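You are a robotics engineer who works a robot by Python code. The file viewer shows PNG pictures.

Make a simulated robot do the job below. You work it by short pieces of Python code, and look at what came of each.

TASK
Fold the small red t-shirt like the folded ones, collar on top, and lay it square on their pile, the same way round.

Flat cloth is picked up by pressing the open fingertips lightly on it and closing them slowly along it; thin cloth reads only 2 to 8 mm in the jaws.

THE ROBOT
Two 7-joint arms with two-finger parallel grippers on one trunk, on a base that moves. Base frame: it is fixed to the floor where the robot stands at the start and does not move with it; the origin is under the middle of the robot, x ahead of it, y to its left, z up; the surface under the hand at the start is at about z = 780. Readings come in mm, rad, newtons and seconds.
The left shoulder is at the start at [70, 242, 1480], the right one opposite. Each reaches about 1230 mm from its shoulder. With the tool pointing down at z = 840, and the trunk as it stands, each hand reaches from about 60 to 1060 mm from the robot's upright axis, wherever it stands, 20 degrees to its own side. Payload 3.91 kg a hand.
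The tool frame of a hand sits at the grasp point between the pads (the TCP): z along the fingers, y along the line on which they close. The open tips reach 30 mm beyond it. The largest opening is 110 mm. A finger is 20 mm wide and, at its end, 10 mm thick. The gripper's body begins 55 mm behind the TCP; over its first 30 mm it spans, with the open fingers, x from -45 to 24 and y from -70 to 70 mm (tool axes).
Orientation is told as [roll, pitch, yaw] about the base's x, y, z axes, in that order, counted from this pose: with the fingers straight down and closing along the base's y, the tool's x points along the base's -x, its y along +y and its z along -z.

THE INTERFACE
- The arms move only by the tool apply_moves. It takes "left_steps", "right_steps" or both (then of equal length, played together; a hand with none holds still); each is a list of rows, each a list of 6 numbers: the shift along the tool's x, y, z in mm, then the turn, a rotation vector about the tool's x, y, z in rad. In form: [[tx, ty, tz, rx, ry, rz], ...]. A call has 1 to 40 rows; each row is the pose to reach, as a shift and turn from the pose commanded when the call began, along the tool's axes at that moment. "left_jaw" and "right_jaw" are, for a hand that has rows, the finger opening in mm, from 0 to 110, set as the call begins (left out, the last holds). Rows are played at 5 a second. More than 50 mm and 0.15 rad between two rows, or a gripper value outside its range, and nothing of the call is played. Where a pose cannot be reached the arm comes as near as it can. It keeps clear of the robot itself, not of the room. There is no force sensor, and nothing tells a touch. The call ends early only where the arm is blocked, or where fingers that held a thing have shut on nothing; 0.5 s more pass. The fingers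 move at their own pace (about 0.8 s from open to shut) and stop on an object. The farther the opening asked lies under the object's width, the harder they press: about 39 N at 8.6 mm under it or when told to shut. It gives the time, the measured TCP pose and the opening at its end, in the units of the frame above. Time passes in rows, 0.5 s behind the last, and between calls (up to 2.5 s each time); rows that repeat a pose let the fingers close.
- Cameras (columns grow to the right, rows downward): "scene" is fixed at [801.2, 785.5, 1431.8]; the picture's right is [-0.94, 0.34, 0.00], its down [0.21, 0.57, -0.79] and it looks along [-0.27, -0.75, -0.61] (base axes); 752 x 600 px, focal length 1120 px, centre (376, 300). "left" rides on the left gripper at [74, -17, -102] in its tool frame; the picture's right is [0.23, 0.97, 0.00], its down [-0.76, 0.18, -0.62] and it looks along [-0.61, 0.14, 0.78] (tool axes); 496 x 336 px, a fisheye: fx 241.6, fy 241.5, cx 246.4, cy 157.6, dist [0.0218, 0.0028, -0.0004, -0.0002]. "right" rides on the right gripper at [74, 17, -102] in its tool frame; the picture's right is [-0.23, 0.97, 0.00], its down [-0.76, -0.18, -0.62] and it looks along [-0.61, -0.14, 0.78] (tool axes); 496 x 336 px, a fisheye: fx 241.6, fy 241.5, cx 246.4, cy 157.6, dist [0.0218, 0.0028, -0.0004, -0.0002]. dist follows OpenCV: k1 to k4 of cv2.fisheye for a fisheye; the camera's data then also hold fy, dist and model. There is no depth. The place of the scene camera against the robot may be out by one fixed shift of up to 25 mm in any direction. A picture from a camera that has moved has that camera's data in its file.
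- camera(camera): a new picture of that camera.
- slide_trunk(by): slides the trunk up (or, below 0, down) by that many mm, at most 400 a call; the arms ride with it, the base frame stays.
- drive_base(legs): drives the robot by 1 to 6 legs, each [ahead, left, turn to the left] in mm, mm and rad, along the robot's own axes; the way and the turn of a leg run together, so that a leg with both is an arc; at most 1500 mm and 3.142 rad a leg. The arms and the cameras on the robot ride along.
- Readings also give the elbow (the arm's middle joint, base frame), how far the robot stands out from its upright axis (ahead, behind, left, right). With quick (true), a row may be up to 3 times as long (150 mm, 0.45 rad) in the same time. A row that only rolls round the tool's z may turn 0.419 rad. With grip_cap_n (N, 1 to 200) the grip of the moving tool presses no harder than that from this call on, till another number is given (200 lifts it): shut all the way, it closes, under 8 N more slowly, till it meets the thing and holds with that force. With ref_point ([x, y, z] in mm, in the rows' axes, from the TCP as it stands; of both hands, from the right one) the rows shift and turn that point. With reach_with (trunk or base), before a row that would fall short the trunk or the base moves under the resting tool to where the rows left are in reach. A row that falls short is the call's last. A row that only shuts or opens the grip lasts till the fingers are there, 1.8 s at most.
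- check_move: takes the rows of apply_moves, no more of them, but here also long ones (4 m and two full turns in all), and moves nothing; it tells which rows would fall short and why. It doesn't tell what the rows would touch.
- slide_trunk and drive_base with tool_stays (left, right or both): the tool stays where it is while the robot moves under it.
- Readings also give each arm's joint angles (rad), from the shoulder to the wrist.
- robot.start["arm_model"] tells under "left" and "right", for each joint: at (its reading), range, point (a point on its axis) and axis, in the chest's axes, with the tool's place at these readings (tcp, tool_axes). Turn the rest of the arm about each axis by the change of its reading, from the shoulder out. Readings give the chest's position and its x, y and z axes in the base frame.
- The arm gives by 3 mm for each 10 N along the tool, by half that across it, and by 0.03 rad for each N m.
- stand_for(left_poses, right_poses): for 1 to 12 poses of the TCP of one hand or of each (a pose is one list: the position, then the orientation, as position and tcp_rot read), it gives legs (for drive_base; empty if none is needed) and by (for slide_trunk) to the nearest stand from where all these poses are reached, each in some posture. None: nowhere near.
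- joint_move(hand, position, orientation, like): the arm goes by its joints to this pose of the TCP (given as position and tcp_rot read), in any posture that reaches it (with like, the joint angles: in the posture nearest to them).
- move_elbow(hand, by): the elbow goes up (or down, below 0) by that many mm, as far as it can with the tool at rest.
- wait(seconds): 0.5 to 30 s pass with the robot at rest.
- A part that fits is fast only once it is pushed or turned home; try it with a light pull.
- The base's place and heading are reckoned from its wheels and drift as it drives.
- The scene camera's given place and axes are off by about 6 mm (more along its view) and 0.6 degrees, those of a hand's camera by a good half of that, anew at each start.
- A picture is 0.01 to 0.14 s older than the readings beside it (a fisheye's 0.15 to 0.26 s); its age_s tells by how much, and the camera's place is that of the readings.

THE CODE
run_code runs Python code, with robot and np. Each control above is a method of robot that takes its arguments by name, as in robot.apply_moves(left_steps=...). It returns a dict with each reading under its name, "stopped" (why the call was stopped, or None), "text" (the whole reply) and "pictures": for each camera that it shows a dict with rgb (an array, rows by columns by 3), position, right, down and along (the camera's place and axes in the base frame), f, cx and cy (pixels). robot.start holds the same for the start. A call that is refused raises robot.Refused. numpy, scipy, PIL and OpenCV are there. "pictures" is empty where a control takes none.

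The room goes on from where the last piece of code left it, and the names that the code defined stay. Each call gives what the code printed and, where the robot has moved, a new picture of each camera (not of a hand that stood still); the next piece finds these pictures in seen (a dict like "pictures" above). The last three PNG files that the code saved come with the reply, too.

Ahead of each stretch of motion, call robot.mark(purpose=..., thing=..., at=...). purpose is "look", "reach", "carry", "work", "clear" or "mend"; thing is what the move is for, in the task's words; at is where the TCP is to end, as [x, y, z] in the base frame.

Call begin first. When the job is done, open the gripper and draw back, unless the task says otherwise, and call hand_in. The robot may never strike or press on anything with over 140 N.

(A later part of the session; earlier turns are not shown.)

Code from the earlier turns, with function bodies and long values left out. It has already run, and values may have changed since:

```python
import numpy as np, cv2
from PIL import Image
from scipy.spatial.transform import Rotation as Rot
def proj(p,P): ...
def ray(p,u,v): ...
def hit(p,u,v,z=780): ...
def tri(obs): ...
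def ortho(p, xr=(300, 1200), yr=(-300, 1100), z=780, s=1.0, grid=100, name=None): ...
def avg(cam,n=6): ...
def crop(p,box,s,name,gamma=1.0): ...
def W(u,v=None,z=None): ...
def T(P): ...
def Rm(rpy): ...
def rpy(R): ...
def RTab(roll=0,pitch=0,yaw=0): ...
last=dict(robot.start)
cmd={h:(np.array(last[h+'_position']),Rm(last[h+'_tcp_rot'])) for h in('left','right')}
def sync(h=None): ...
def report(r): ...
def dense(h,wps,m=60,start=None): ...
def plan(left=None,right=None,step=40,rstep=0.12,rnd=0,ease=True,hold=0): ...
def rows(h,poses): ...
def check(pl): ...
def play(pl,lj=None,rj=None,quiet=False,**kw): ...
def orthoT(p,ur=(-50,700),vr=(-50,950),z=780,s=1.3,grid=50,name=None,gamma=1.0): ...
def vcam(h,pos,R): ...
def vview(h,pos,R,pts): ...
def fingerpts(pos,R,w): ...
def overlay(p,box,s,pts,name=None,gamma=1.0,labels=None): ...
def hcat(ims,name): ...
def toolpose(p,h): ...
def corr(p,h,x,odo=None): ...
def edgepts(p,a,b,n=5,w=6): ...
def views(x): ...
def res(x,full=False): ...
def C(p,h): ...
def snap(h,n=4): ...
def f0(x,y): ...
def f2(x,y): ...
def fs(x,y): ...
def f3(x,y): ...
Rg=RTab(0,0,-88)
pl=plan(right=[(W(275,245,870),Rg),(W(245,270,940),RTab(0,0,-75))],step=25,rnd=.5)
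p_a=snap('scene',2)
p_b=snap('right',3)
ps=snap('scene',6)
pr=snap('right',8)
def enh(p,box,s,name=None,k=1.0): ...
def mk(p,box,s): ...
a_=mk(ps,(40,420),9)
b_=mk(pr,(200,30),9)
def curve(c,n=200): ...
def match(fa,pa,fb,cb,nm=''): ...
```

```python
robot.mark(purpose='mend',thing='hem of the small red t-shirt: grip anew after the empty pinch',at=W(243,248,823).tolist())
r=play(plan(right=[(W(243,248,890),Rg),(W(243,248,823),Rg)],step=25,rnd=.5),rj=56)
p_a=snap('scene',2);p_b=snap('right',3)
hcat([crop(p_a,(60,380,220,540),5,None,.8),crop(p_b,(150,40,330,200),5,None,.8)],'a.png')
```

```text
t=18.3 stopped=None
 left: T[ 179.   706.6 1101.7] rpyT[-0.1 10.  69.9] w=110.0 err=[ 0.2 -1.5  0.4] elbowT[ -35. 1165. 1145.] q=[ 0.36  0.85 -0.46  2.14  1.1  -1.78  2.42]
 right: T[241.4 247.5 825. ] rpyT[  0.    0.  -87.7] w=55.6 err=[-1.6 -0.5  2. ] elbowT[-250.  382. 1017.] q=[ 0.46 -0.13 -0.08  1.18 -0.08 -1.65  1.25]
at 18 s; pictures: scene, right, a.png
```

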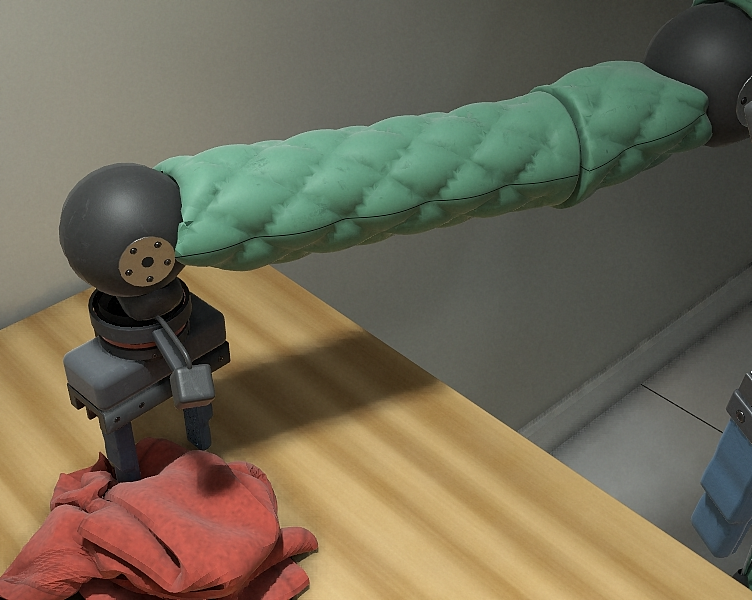

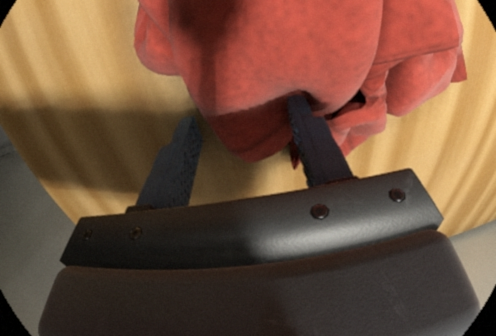

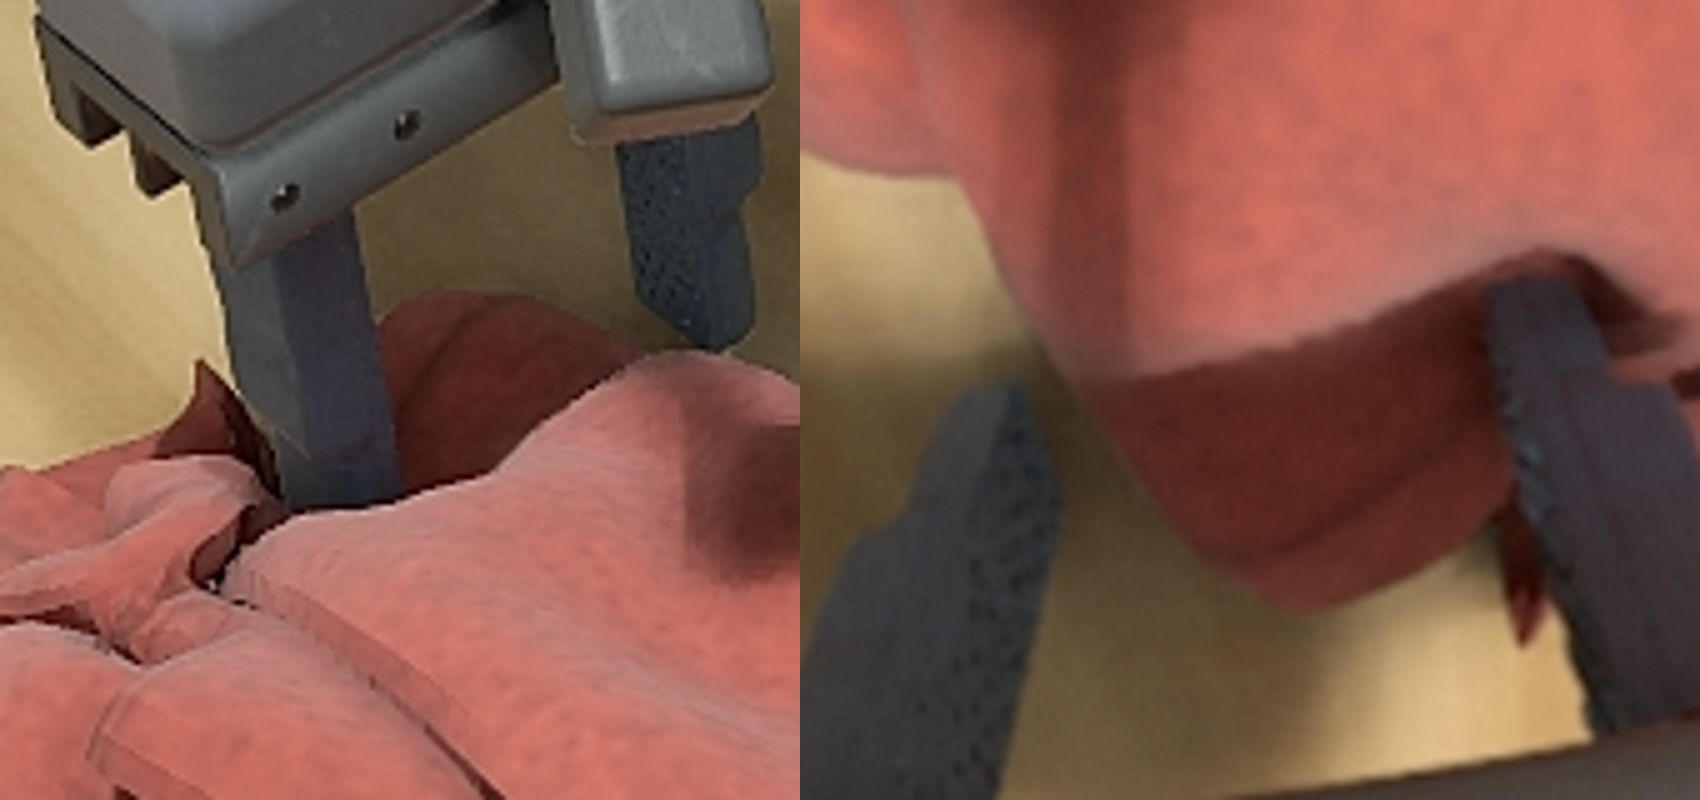

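```python
r=play(plan(right=[(W(243,248,821),Rg)],ease=False,hold=2),rj=0)
p_a=snap('scene',2);p_b=snap('right',3)
hcat([crop(p_a,(60,380,220,540),5,None,.8),crop(p_b,(150,40,330,200),5,None,.8)],'a.png')
```

```text
t=21.1 stopped=None
 left: T[ 179.   706.8 1101.8] rpyT[-0.1 10.  69.9] w=110.0 err=[ 0.2 -1.4  0.5] elbowT[ -35. 1165. 1145.] q=[ 0.36  0.85 -0.46  2.14  1.1  -1.78  2.42]
 right: T[242.1 246.7 822.1] rpyT[ -0.3   0.  -88. ] w=6.8 err=[-0.9 -1.3  1.1] elbowT[-248.  381. 1018.] q=[ 0.46 -0.13 -0.08  1.18 -0.08 -1.64  1.26]
at 21 s; pictures: scene, right, a.png
```

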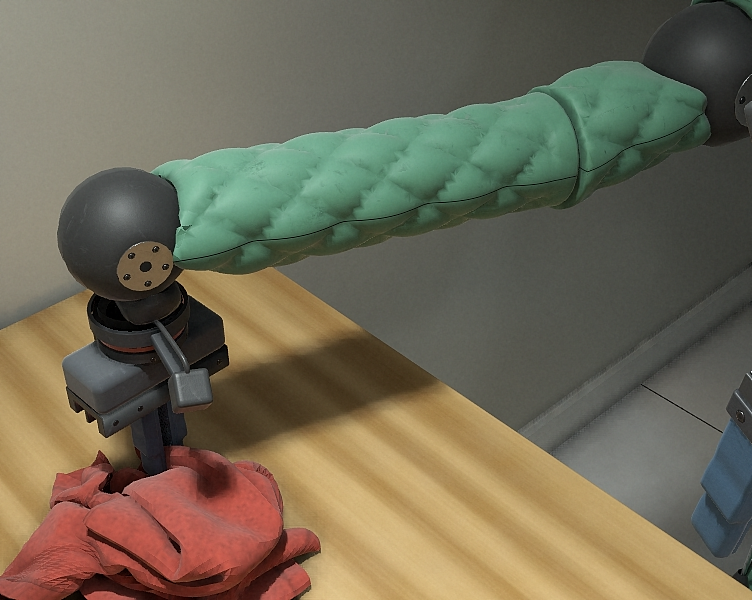

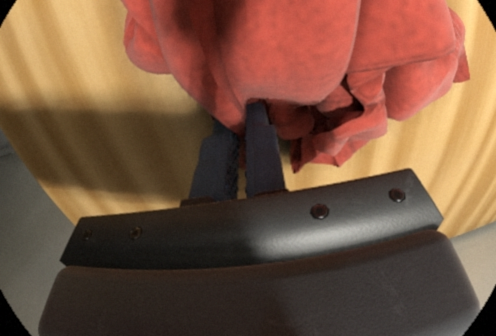

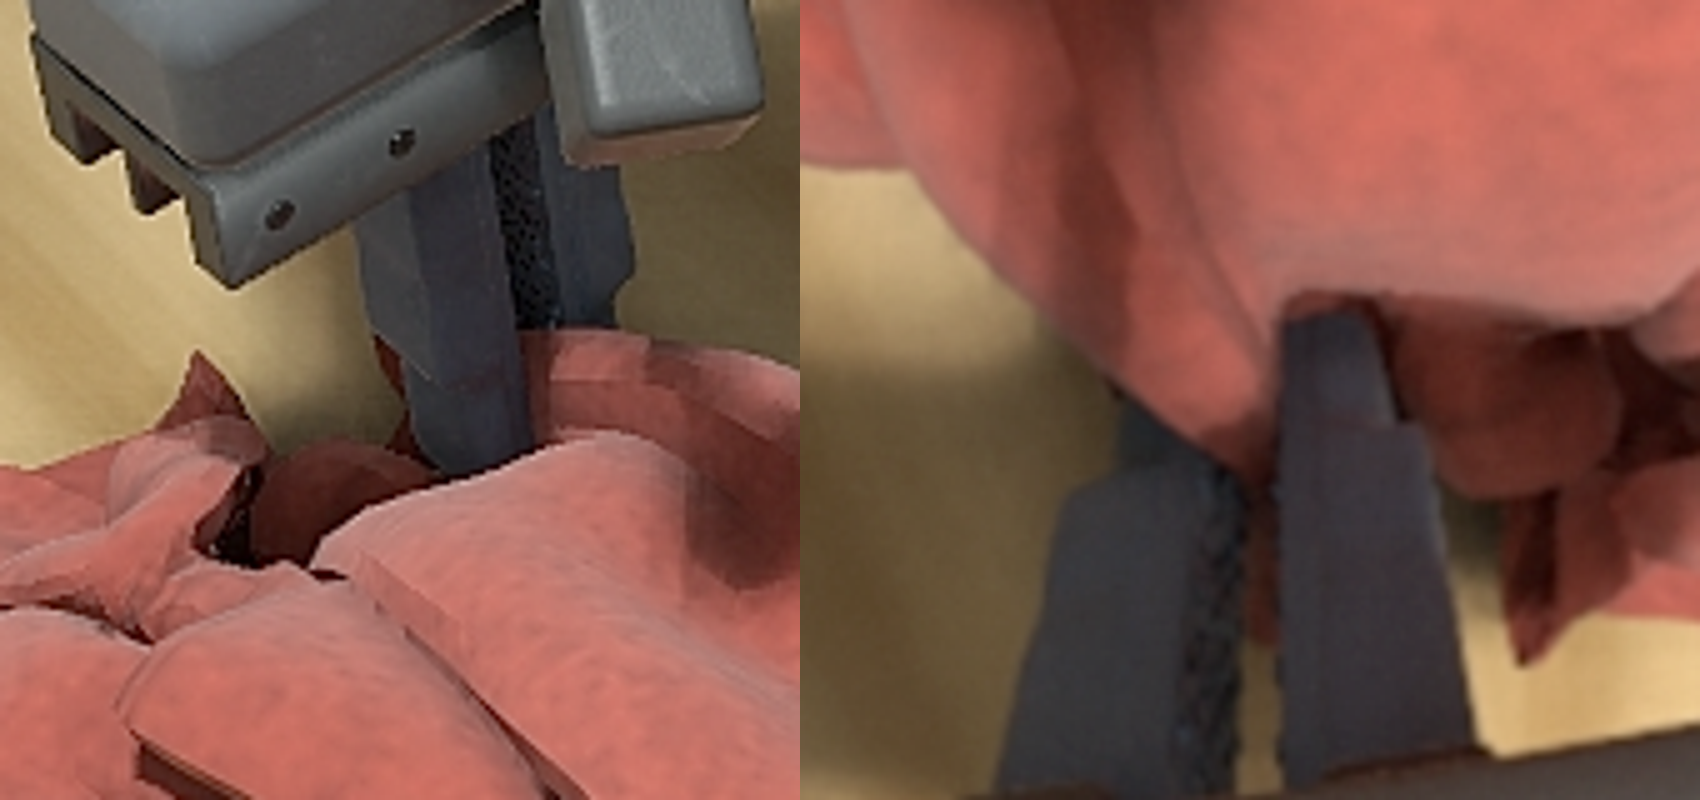

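```python
robot.mark(purpose='work',thing='the small red t-shirt: lift it by the hem so that it falls open',at=W(200,380,1300).tolist())
pl=plan(right=[(W(225,285,980),RTab(0,-10,-65)),(W(200,380,1300),RTab(0,-50,-15))],
        left=[(W(165,700,1150),RTab(0,-5,5)),(W(150,660,1230),RTab(0,-50,-80))],step=32,rstep=.13,rnd=.6)
check(pl)
r=play(pl)
```

```text
23 rows: every row is in reach
t=26.1 stopped=None
 left: T[ 150.1  659.  1230.5] rpyT[ -0.1 -50.2 -79.7] w=110.0 err=[ 0.1 -1.   0.5] elbowT[ -26. 1282. 1327.] q=[ 0.54  1.25 -0.72  2.35  1.3  -0.78 -0.05]
 right: T[ 197.7  378.3 1301.7] rpyT[ -0.  -50.2 -15. ] w=6.2 err=[-2.3 -1.7  1.7] elbowT[-242.  260. 1049.] q=[ 0.59  0.1  -0.55  2.12  0.03 -1.76  0.47]
at 26 s; pictures: scene, right, left
```

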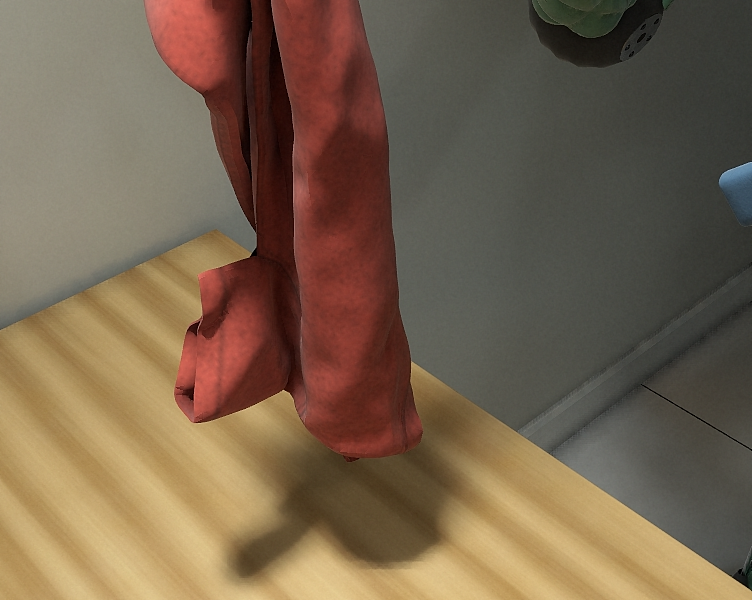

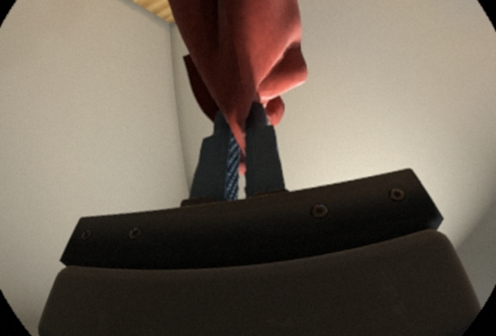

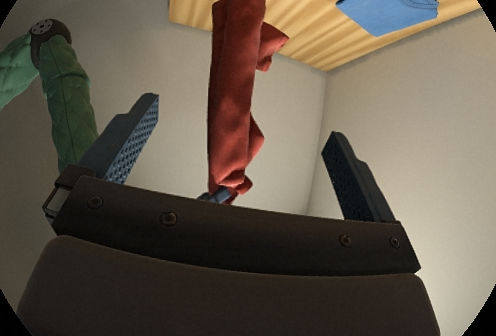

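```python
def virt(p,target,f=900,size=(700,1000),name=None,gamma=.65,k=.6,up=(0,0,1)):
    a=W(target)-p['position'];a/=np.linalg.norm(a);r=np.cross(a,up);r/=np.linalg.norm(r);d=np.cross(a,r)
    q={'position':p['position'],'right':r,'down':d,'along':a,'f':f,'cx':size[0]/2,'cy':size[1]/2}
    U,Vv=np.meshgrid(np.arange(size[0]),np.arange(size[1]))
    P=p['position']+100*(a+r*((U-q['cx'])/f)[...,None]+d*((Vv-q['cy'])/f)[...,None])
    uv=proj(p,P).astype(np.float32)
    im=cv2.remap(p['rgb'].astype(np.float32),uv[...,0],uv[...,1],cv2.INTER_CUBIC)
    im=255*(np.clip(im,0,255)/255)**gamma
    im=np.clip(im+k*(im-cv2.GaussianBlur(im,(0,0),3*f/p['f'])),0,255).astype(np.uint8)
    q['rgb']=im
    if name:Image.fromarray(im).save(name)
    return q
def im(q):return Image.fromarray(q['rgb'])
ps=snap('scene',5);pr=snap('right',8);pl_=snap('left',8)
qL=virt(pl_,(220,380,1110),f=850,size=(600,1050));qR=virt(pr,(220,380,1230),f=600,size=(700,1050))
hcat([im(qL),im(qR)],'a.png')
enh(ps,(120,0,450,480),2.6,'b.png')
```

```text
at 29 s; pictures: a.png, b.png
```

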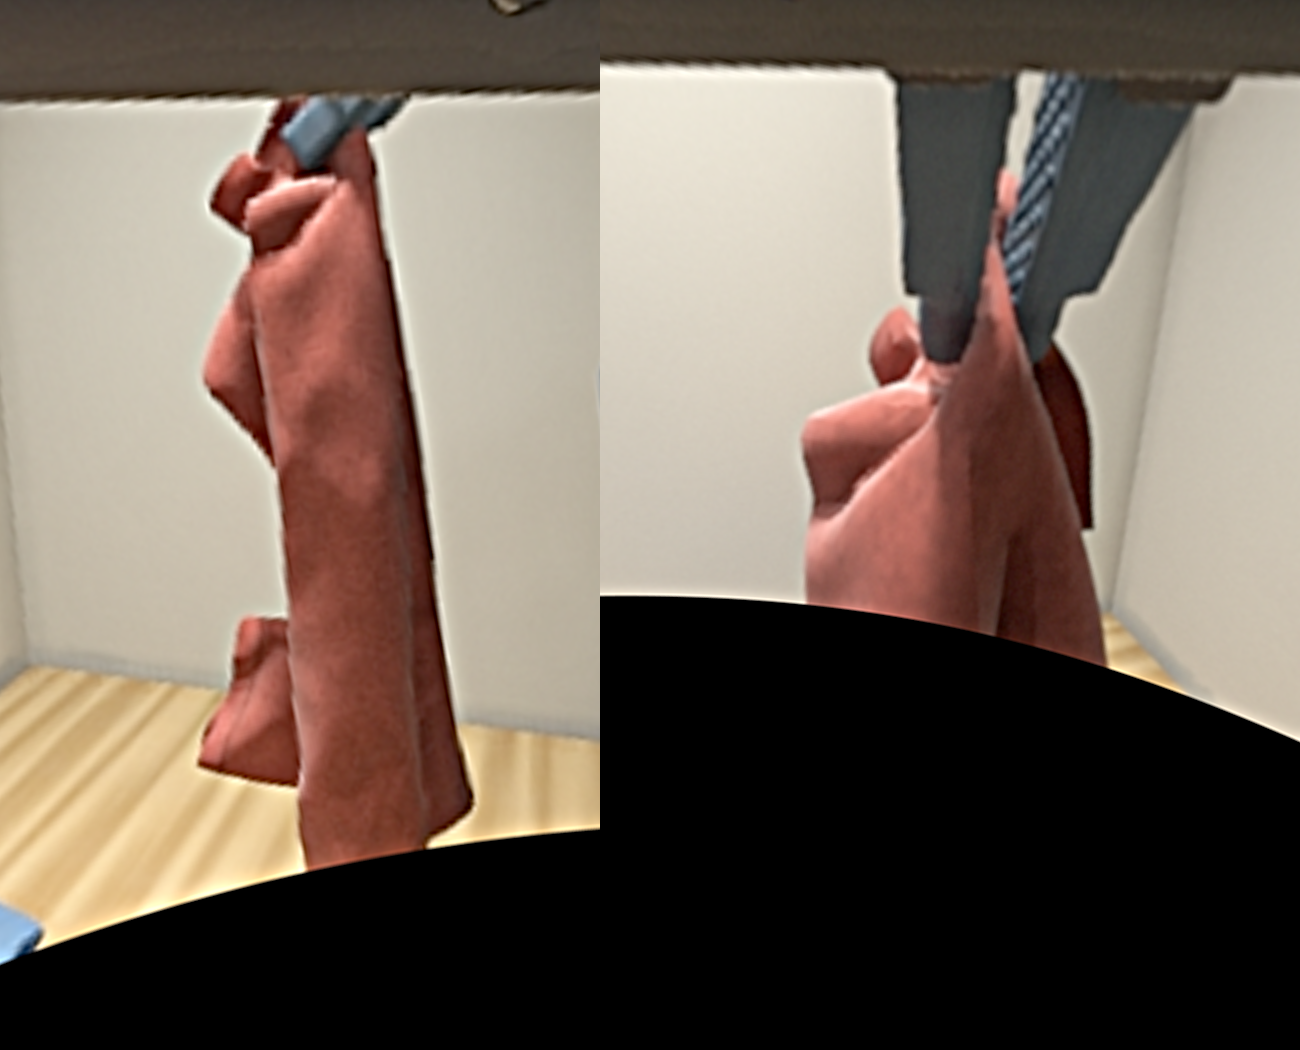

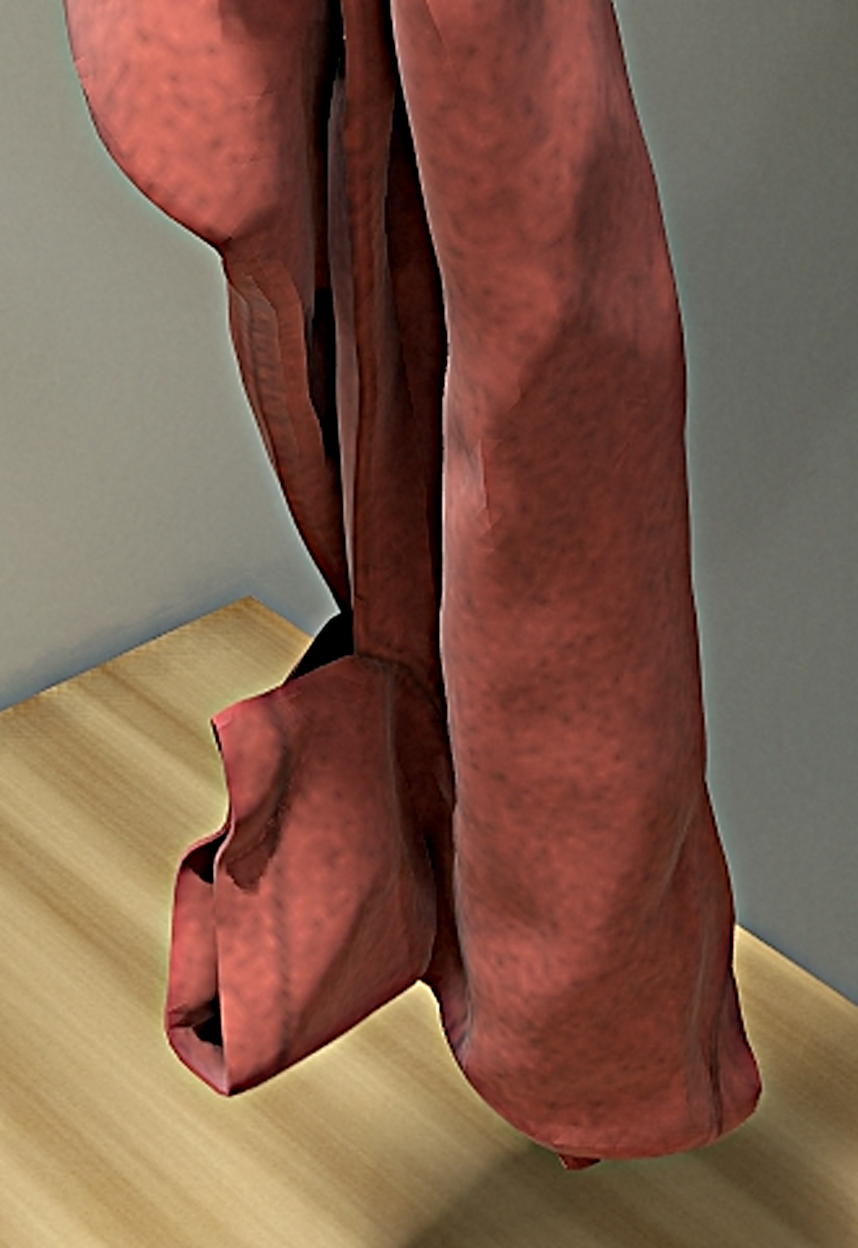

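```python
a_=mk(ps,(120,0),2.6);b_=lambda x,y:(qL,x,y)
for n,o in {'cuff under':[a_(213,720),b_(240,620)],'cuff top':[a_(228,1095),b_(200,762)],'bulge':[a_(75,50),b_(205,380)],'bottom R':[a_(760,1090),b_(472,800)]}.items():
    X,e=tri(o);print(n,T(X),np.round(e,1))
for n,xy in {'armpit':(355,657),'shoulder':(420,980),'bottom':(600,1160),'hem low':(345,610)}.items():
    d=ray(ps,*a_(*xy)[1:]);print(n,[np.round(T(ps['position']+d*t)) for t in(620,680,740,800)])
for yaw in(70,90,110):
    check(plan(right=[(W(200,370,1310),RTab(0,-45,yaw))]))
```

```text
cuff under [ 260.036  360.253 1045.762] [0.7 0.7]
cuff top [280.52  379.591 960.83 ] [1.3 1.3]
bulge [ 272.428  356.264 1191.212] [13.9 13.9]
bottom R [143.035 416.268 949.102] [38.5 38.5]
armpit [array([ 246.,  396., 1075.]), array([ 217.,  356., 1041.]), array([ 188.,  316., 1007.]), array([159., 276., 972.])]
shoulder [array([ 264.,  436., 1021.]), array([237., 399., 981.]), array([210., 363., 942.]), array([183., 327., 902.])]
bottom [array([254., 479., 992.]), array([225., 448., 949.]), array([197., 416., 907.]), array([169., 384., 865.])]
hem low [array([ 244.,  391., 1084.]), array([ 215.,  350., 1050.]), array([ 186.,  310., 1017.]), array([156., 270., 983.])]
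14 rows: every row is in reach
17 rows: every row is in reach
20 rows: every row is in reach
at 29 s; pictures: scene
```

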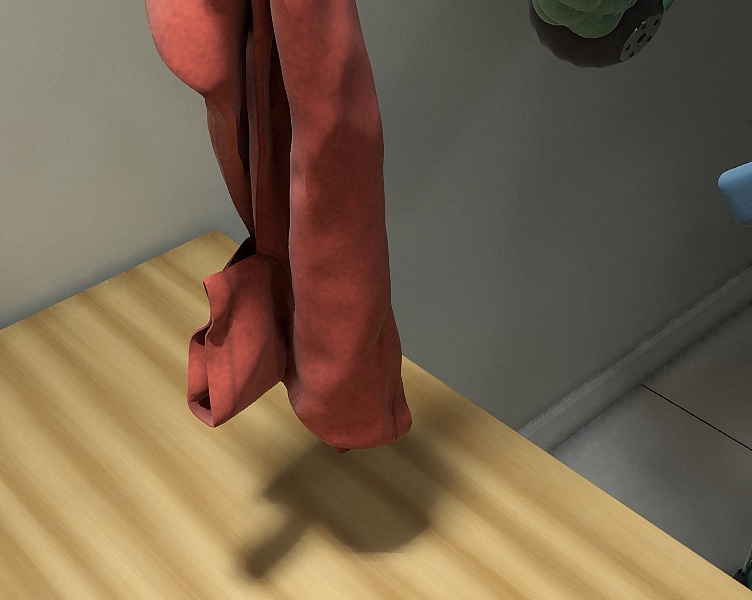

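```python
robot.mark(purpose='work',thing='the small red t-shirt: turn its free side toward the left hand',at=W(205,365,1215).tolist())
r=play(plan(right=[(W(205,365,1215),RTab(0,-45,90))],step=30,rstep=.11,hold=2))
```

```text
t=33.7 stopped=None
 left: T[ 150.   659.  1230.3] rpyT[ -0.2 -50.1 -79.5] w=110.0 err=[ 0.  -1.   0.3] elbowT[ -28. 1284. 1328.] q=[ 0.54  1.25 -0.72  2.35  1.3  -0.78 -0.05]
 right: T[ 203.4  363.5 1216.3] rpyT[ -0.2 -45.   90. ] w=6.0 err=[-1.6 -1.5  1.3] elbowT[-241.  121. 1130.] q=[ 0.77  0.34 -0.6   1.67  1.5  -1.74 -1.  ]
at 34 s; pictures: scene, right
```

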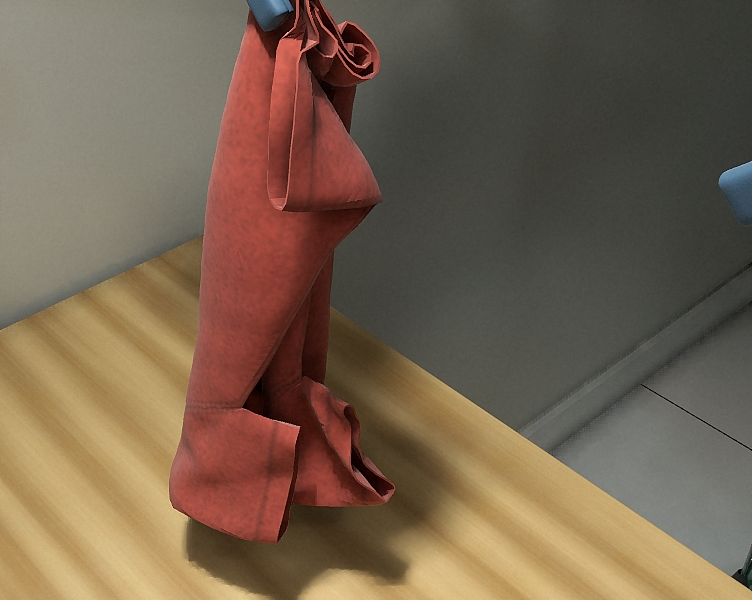

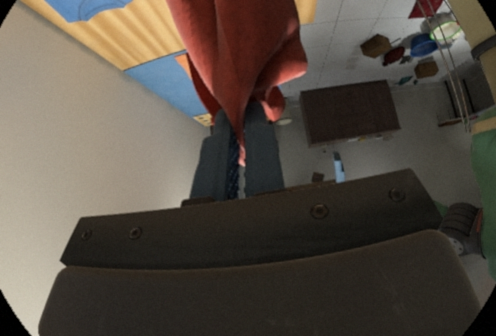

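```python
ps=snap('scene',3);pr=snap('right',4);pl_=snap('left',4)
qL=virt(pl_,(210,380,1080),f=1000,size=(600,1050));qR=virt(pr,(210,385,1140),f=600,size=(700,1050))
hcat([im(qL),im(qR)],'a.png')
enh(ps,(150,0,500,600),2.4,'b.png')
```

```text
at 35 s; pictures: a.png, b.png
```

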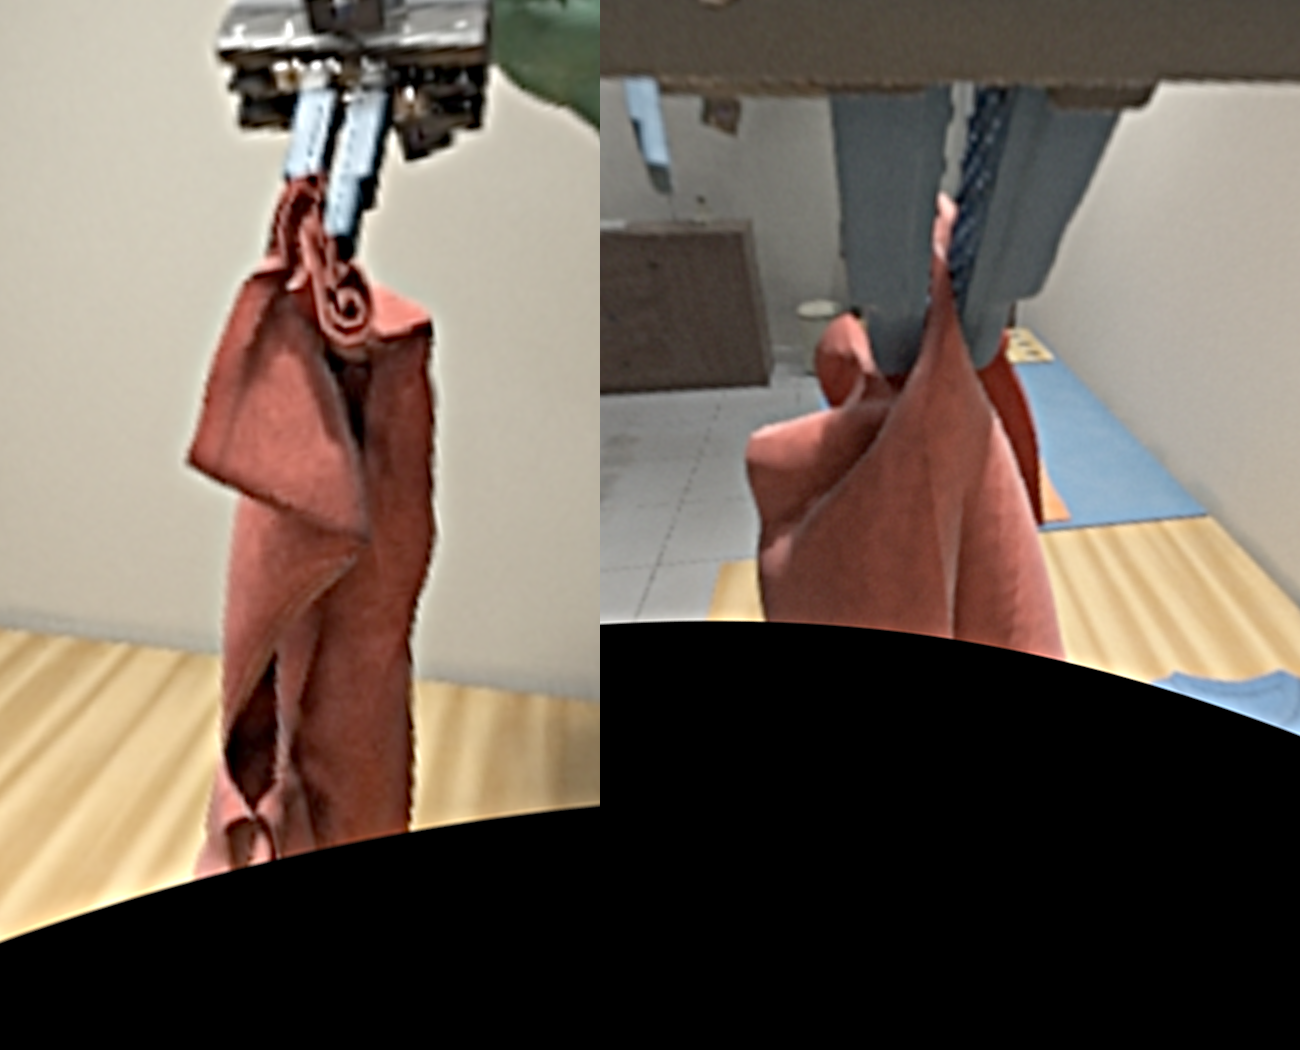

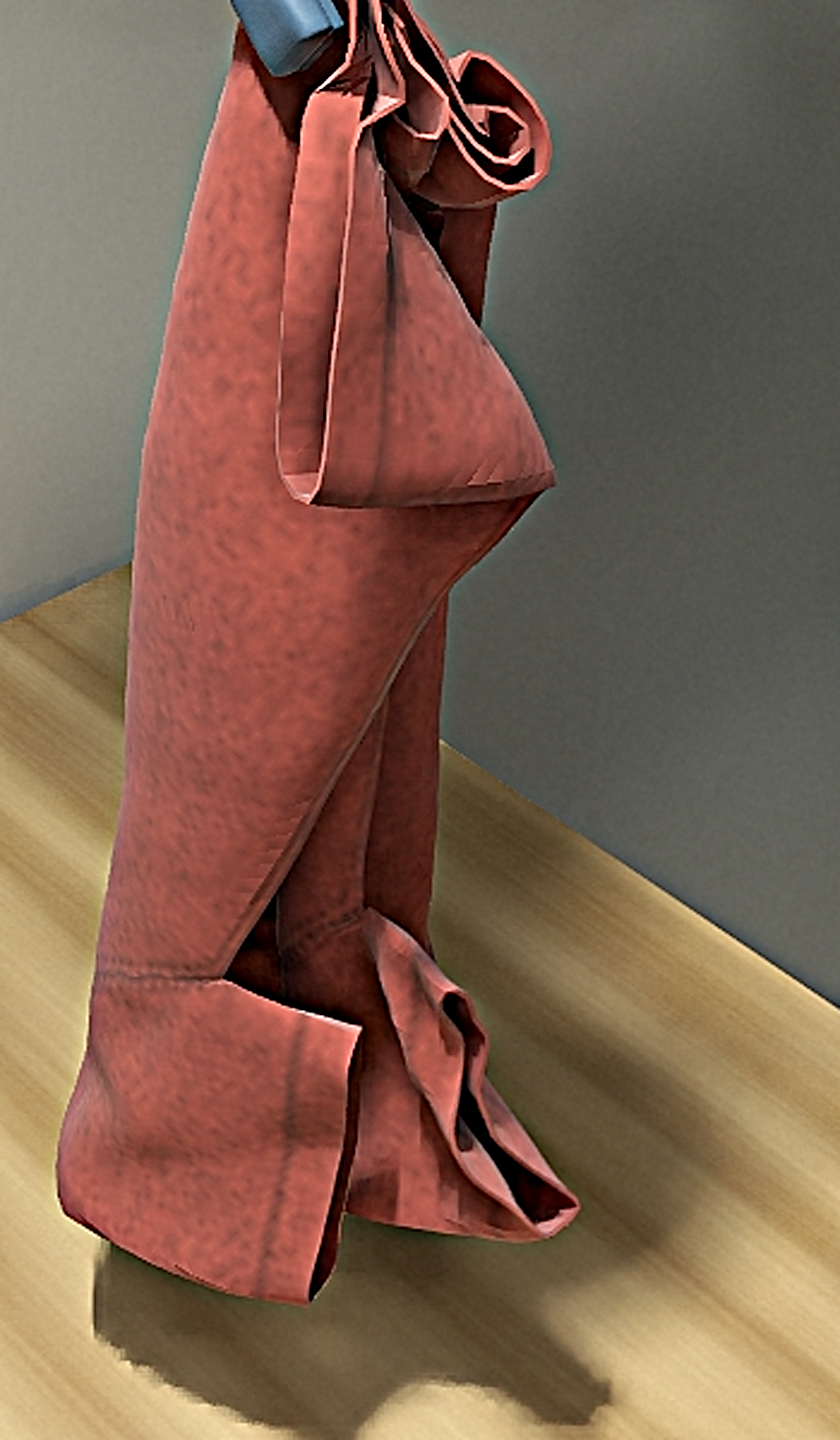

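```python
AM=robot.start['arm_model']
def fk(h,q):
    m=AM[h];R=np.eye(3);t=np.zeros(3);pts=[];ax=[]
    for i in range(7):
        p=R@np.array(m['point'][i])+t;a=R@np.array(m['axis'][i]);a/=np.linalg.norm(a);pts.append(p);ax.append(a)
        Q=Rot.from_rotvec(a*(q[i]-m['at'][i])).as_matrix();t=Q@(t-p)+p;R=Q@R
    Cx=np.array(last['chest axes']).T;c=np.array(last['chest position'])
    Rt=Rot.from_matrix(Cx@R@np.array(m['tool_axes']).T).as_matrix()
    return Cx@(R@np.array(m['tcp'])+t)+c,Rt,np.array(pts)@Cx.T+c,np.array(ax)@Cx.T
def ik(h,q,poses,wt=np.ones(7)):
    q=np.array(q,float);rg=np.array(AM[h]['range']);out=[]
    for P,R in poses:
        for it in range(25):
            p,Q,pts,ax=fk(h,q);e=np.r_[(P-p)/1000,Rot.from_matrix(R@Q.T).as_rotvec()*.3]
            if np.linalg.norm(e)<2e-4:break
            J=np.concatenate([np.cross(ax,p-pts).T/1000,ax.T*.3]);w=wt.copy()
            for _ in range(3):
                dq=w*(J.T@np.linalg.solve((J*w)@J.T+1e-5*np.eye(6),e))
                bad=((q+dq<rg[:,0])|(q+dq>rg[:,1]))&(w>0)
                if not bad.any():break
                w[bad]=0
            q=np.clip(q+dq*min(1,.1/np.abs(dq).max()),rg[:,0],rg[:,1])
        out.append((q.copy(),T(pts[3]),T(pts[5]),np.linalg.norm(e)*1000))
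    return out
def predict(pl,every=0):
    for h in pl:
        o=ik(h,last[h+'_joint angles'],pl[h]);E=np.array([x[1] for x in o]);Wr=np.array([x[2] for x in o])
        print(h,len(o),'q',np.round(o[-1][0],2),'elbow',np.round(E[-1]),'min v/z',np.round(E[:,1:].min(0)),'wrist',np.round(Wr[-1]),'min v/z',np.round(Wr[:,1:].min(0)),'maxerr',round(max(x[3] for x in o),1))
for h in('left','right'):
    p,Q,pts,ax=fk(h,last[h+'_joint angles']);print(h,T(p),T(pts[3]),T(last[h+'_elbow']))
# replay of the last move as a test
sv=dict(cmd);cmd['right']=(W(200,380,1300),RTab(0,-50,-15));tp=plan(right=[(W(205,365,1215),RTab(0,-45,90))]);cmd.update(sv)
print(ik('right',[0.59,0.1,-0.55,2.12,0.03,-1.76,0.47],tp['right'])[-1])
for pos,R in[((170,460,1500),RTab(0,-55,90)),((170,460,1500),RTab(0,-55,75))]:
    predict(plan(right=[(W(pos),R)]))
for pos,R in[((160,640,1030),RTab(0,-120,-90)),((120,620,1030),RTab(0,-135,-70)),((160,600,1030),RTab(0,-150,-90))]:
    predict(plan(left=[(W(pos),R)]))
```

```text
left [ 139.922  657.582 1235.521] [ -26.598 1280.811 1328.916] [ -27.56  1283.826 1328.   ]
right [ 193.59   362.044 1221.936] [-240.526  118.949 1128.345] [-240.973  120.755 1130.   ]
(array([ 0.753,  0.292, -0.555,  1.634,  1.453, -1.785, -1.017]), array([-230.068,  142.765, 1117.785]), array([ 204.962,  230.715, 1349.307]), np.float64(0.0001534507105782773))
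right 9 q [ 1.02  0.17 -0.49  1.77  1.71 -1.77 -0.56] elbow [-120.  165. 1225.] min v/z [ 126. 1134.] wrist [ 170.  304. 1609.] min v/z [ 235. 1366.] maxerr 0.0
right 9 q [ 0.99  0.19 -0.49  1.87  1.54 -1.67 -0.37] elbow [-134.  156. 1212.] min v/z [ 125. 1133.] wrist [ 130.  310. 1609.] min v/z [ 235. 1366.] maxerr 0.0
left 12 q [-0.1   0.41 -0.13  1.71  2.58 -1.09 -1.91] elbow [-266. 1063.  981.] min v/z [1063.  981.] wrist [160. 805. 935.] min v/z [805. 935.] maxerr 0.1
left 14 q [ 0.42  0.88 -1.28  1.75  0.83  1.26 -0.14] elbow [ -36. 1166. 1146.] min v/z [1166. 1146.] wrist [ 74. 746. 896.] min v/z [746. 896.] maxerr 0.2
left 16 q [-0.01  0.11 -0.05  1.51  2.78 -1.42 -2.  ] elbow [-288.  906.  942.] min v/z [906. 942.] wrist [160. 695. 865.] min v/z [695. 865.] maxerr 0.1
at 35 s; pictures: none, as the robot has not moved
```

```python
robot.mark(purpose='reach',thing='shoulder of the small red t-shirt',at=W(160,615,1075).tolist())
pl=plan(right=[(W(180,460,1515),RTab(0,-45,90))],left=[(W(160,615,1075),RTab(0,-118,-90))],step=28,rstep=.11,hold=2)
predict(pl);check(pl)
r=play(pl,lj=50)
```

```text
left 15 q [-0.08  0.42 -0.15  1.8   2.52 -0.99 -1.83] elbow [-254. 1064.  983.] min v/z [1064.  983.] wrist [160. 783. 986.] min v/z [783. 986.] maxerr 0.1
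right 15 q [ 1.11  0.17 -0.55  1.73  1.67 -1.87 -0.55] elbow [-100.  157. 1270.] min v/z [ 125. 1134.] wrist [ 180.  326. 1649.] min v/z [ 235. 1362.] maxerr 0.1
15 rows: every row is in reach
t=39.1 stopped=None
 left: T[ 159.7  613.6 1075. ] rpyT[-179.8  -62.    89.8] w=49.8 err=[-0.3 -1.4  0. ] elbowT[-259. 1068.  985.] q=[-0.09  0.42 -0.15  1.82  2.52 -0.98 -1.83]
 right: T[ 177.3  457.3 1515.5] rpyT[ -0.2 -45.1  90. ] w=6.0 err=[-2.7 -2.7  0.5] elbowT[-124.   96. 1318.] q=[ 1.2   0.3  -0.7   1.76  1.79 -1.7  -0.56]
at 39 s; pictures: scene, right, left
```

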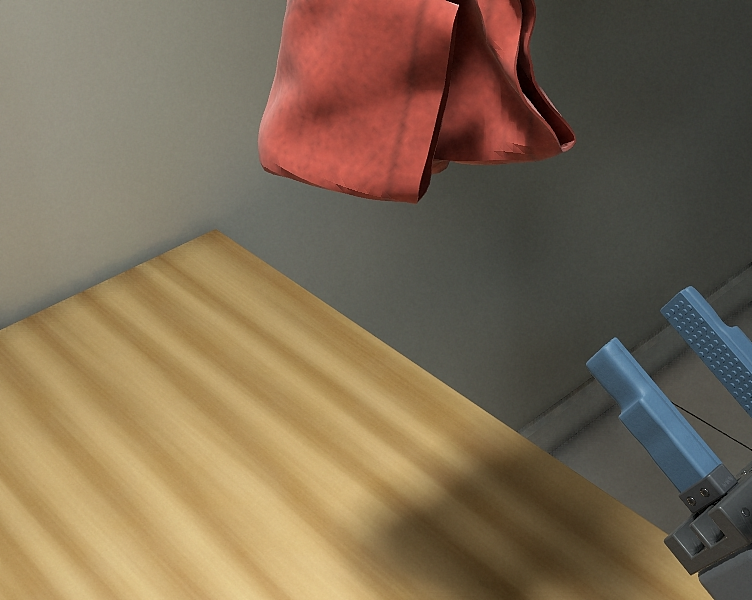

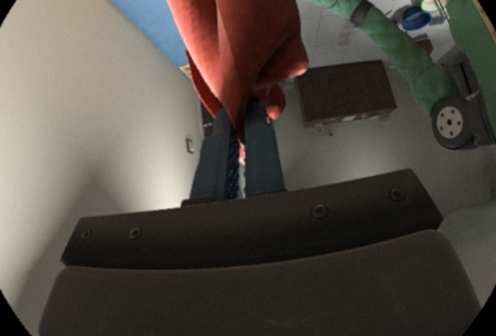

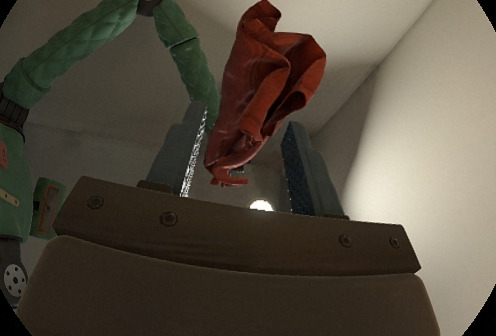

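```python
ps=snap('scene',3);pl_=snap('left',5)
qL=virt(pl_,(180,470,1160),f=1000,size=(1000,1000),name='a.png',gamma=.5)
enh(ps,(200,0,600,300),3.2,'b.png')
```

```text
at 40 s; pictures: a.png, b.png
```

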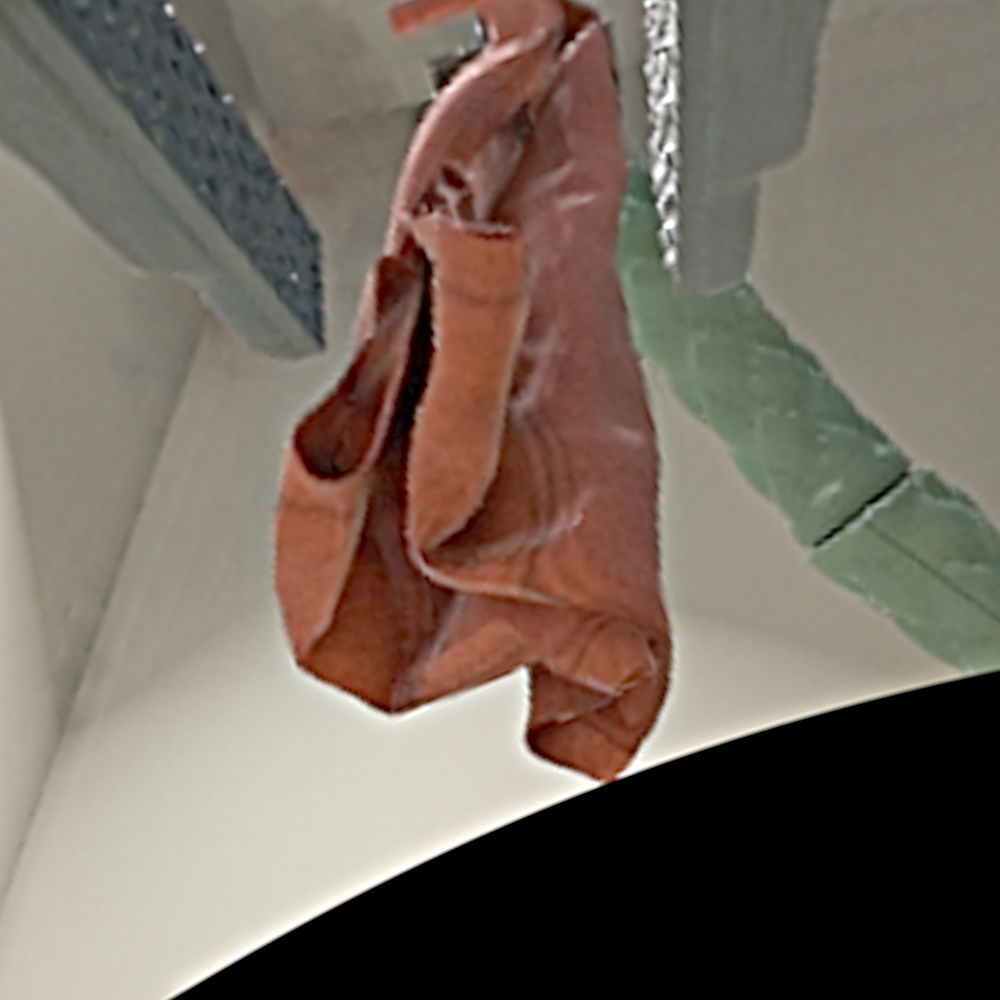

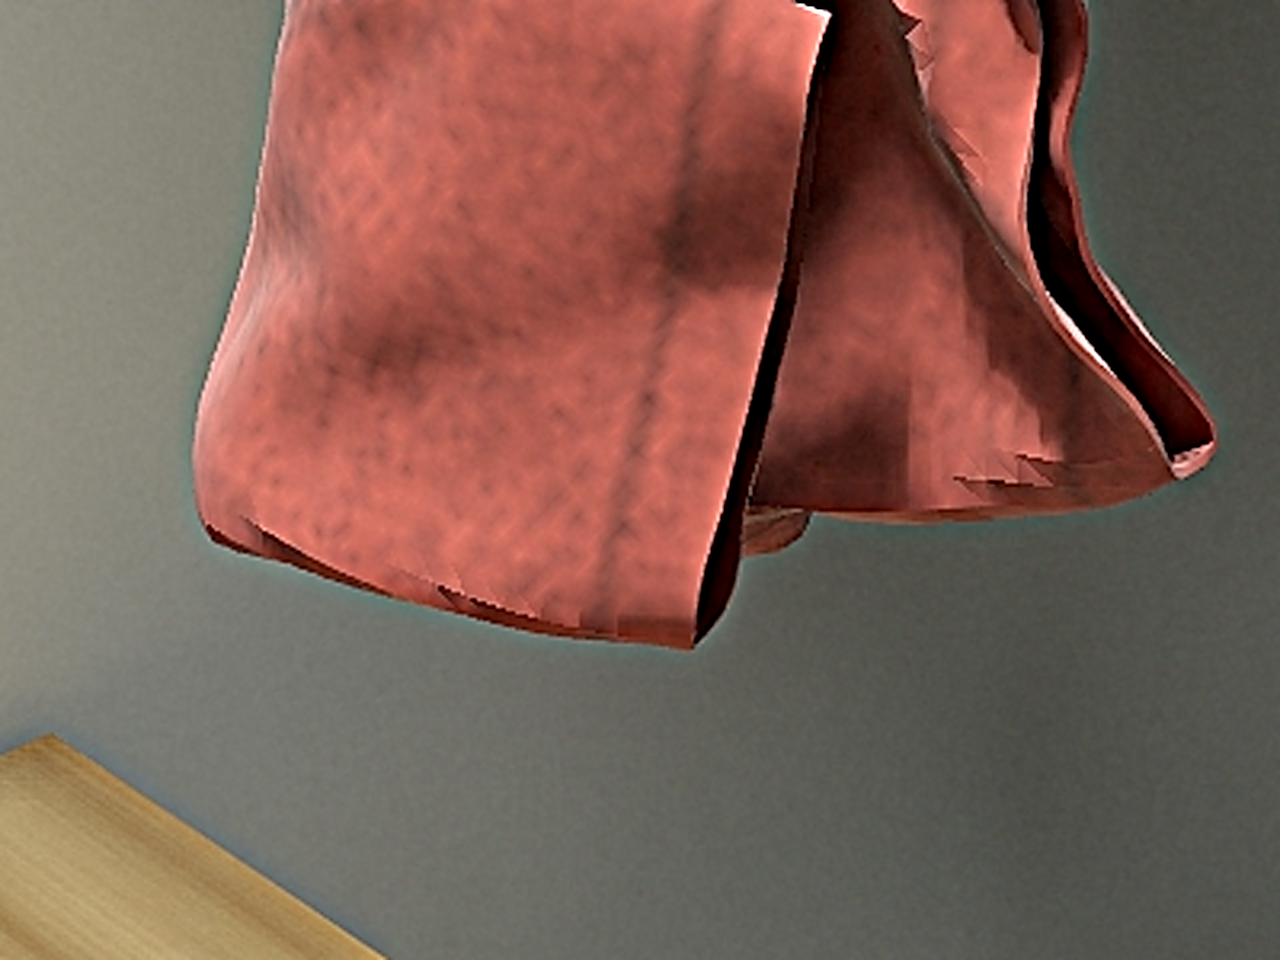

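```python
ps=snap('scene',3);pl_=snap('left',16)
d=ray(qL,520,600);tg=T(pl_['position']+d*280)
qN=virt(pl_,tg,f=2400,size=(1200,1100),gamma=.55,k=1.0)
g=cv2.cvtColor(qN['rgb'],cv2.COLOR_RGB2LAB);g[...,0]=cv2.createCLAHE(3,(4,4)).apply(g[...,0]);Image.fromarray(cv2.cvtColor(g,cv2.COLOR_LAB2RGB)).save('a.png')
qL=virt(pl_,(180,470,1160),f=1000,size=(1000,1000),gamma=.5)
a_=mk(ps,(200,0),3.2);b_=lambda x,y:(qL,x,y)
for n,o in {'cuff2 top':[a_(695,645),b_(312,478)],'cuff2 under':[a_(828,12),b_(378,258)],'sh2':[a_(212,538),b_(298,660)],'cuff1 a':[a_(1178,478),b_(430,218)],'cuff1 b':[a_(1213,445),b_(520,228)]}.items():
    X,e=tri(o);print(n,T(X),np.round(e,1))
```

```text
cuff2 top [ 224.422  498.729 1147.247] [1.3 1.3]
cuff2 under [ 211.605  504.829 1240.815] [1.4 1.4]
sh2 [ 254.531  424.144 1146.275] [2. 2.]
cuff1 a [ 181.591  548.831 1178.014] [0.1 0.1]
cuff1 b [ 162.312  542.697 1174.192] [1.9 1.9]
at 40 s; pictures: a.png
```

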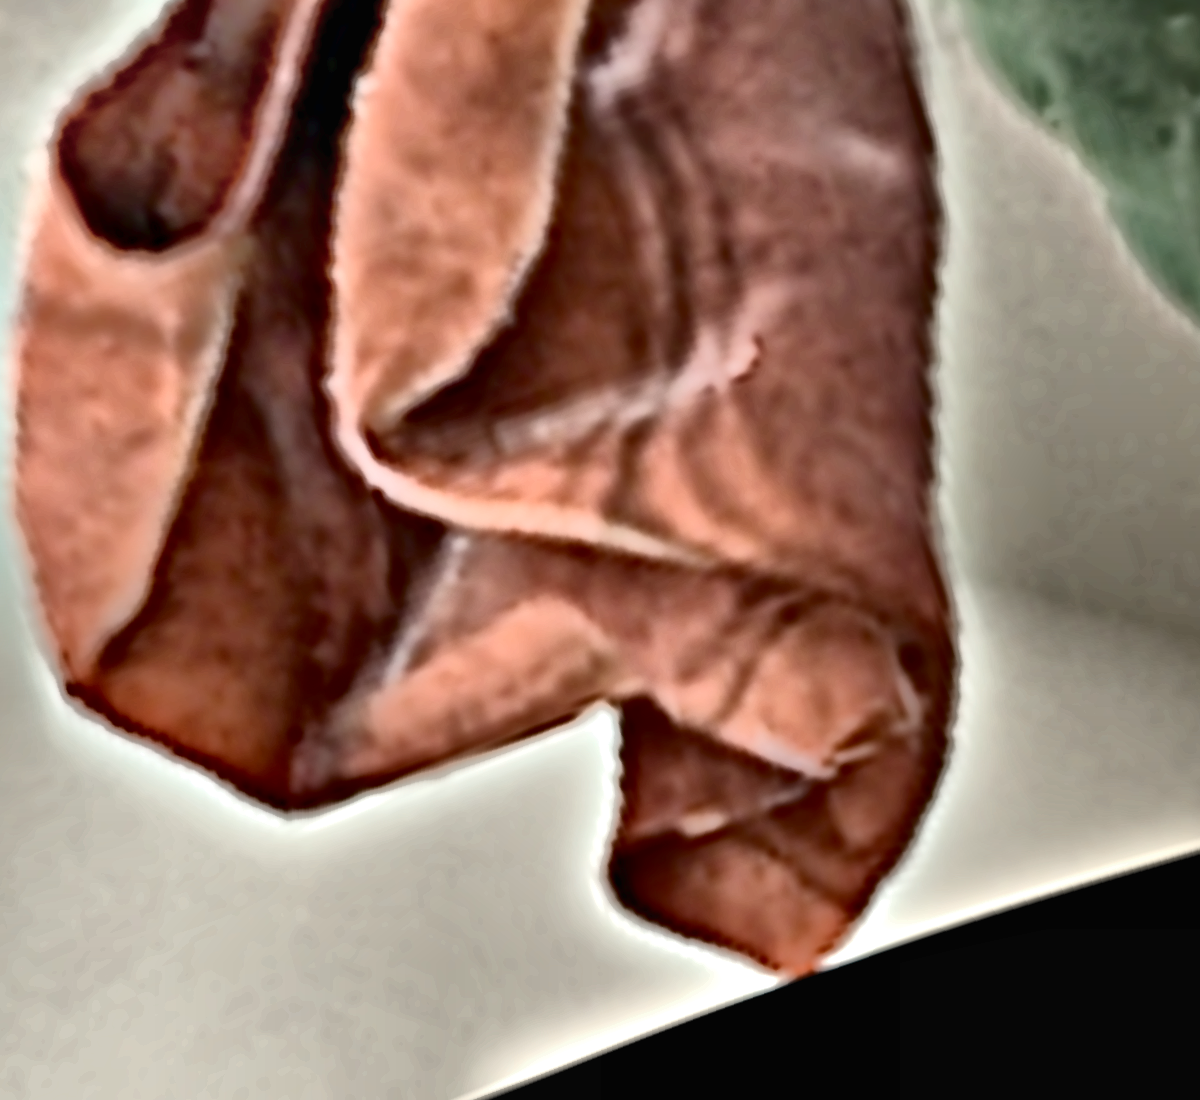

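```python
robot.mark(purpose='reach',thing='shoulder of the small red t-shirt',at=W(190,490,1085).tolist())
pl=plan(left=[(W(190,490,1085),RTab(0,-138,-90))],step=30,rstep=.1)
predict(pl);check(pl)
qL_old=qL;pl_old=pl_;ps_old=ps
r=play(pl)
ps=snap('scene',3);pl_=snap('left',12)
qL=virt(pl_,(190,440,1150),f=1100,size=(1200,1100),gamma=.55,k=1.0,name='a.png')
```

```text
left 6 q [ 0.1   0.13 -0.18  1.56  2.63 -1.15 -1.99] elbow [-232.  887.  951.] min v/z [887. 951.] wrist [190. 617. 944.] min v/z [617. 944.] maxerr 0.0
6 rows: every row is in reach
t=42.7 stopped=None
 left: T[ 190.7  488.6 1084.6] rpyT[179.8 -42.2  90.4] w=49.8 err=[ 0.7 -1.4 -0.4] elbowT[-257.  859.  944.] q=[ 0.08  0.05 -0.1   1.59  2.51 -1.18 -1.91]
 right: T[ 176.7  455.6 1515.8] rpyT[ -0.2 -45.1  90. ] w=6.0 err=[-3.3 -4.4  0.8] elbowT[-124.   96. 1318.] q=[ 1.2   0.3  -0.7   1.76  1.79 -1.7  -0.55]
at 43 s; pictures: scene, left, a.png
```

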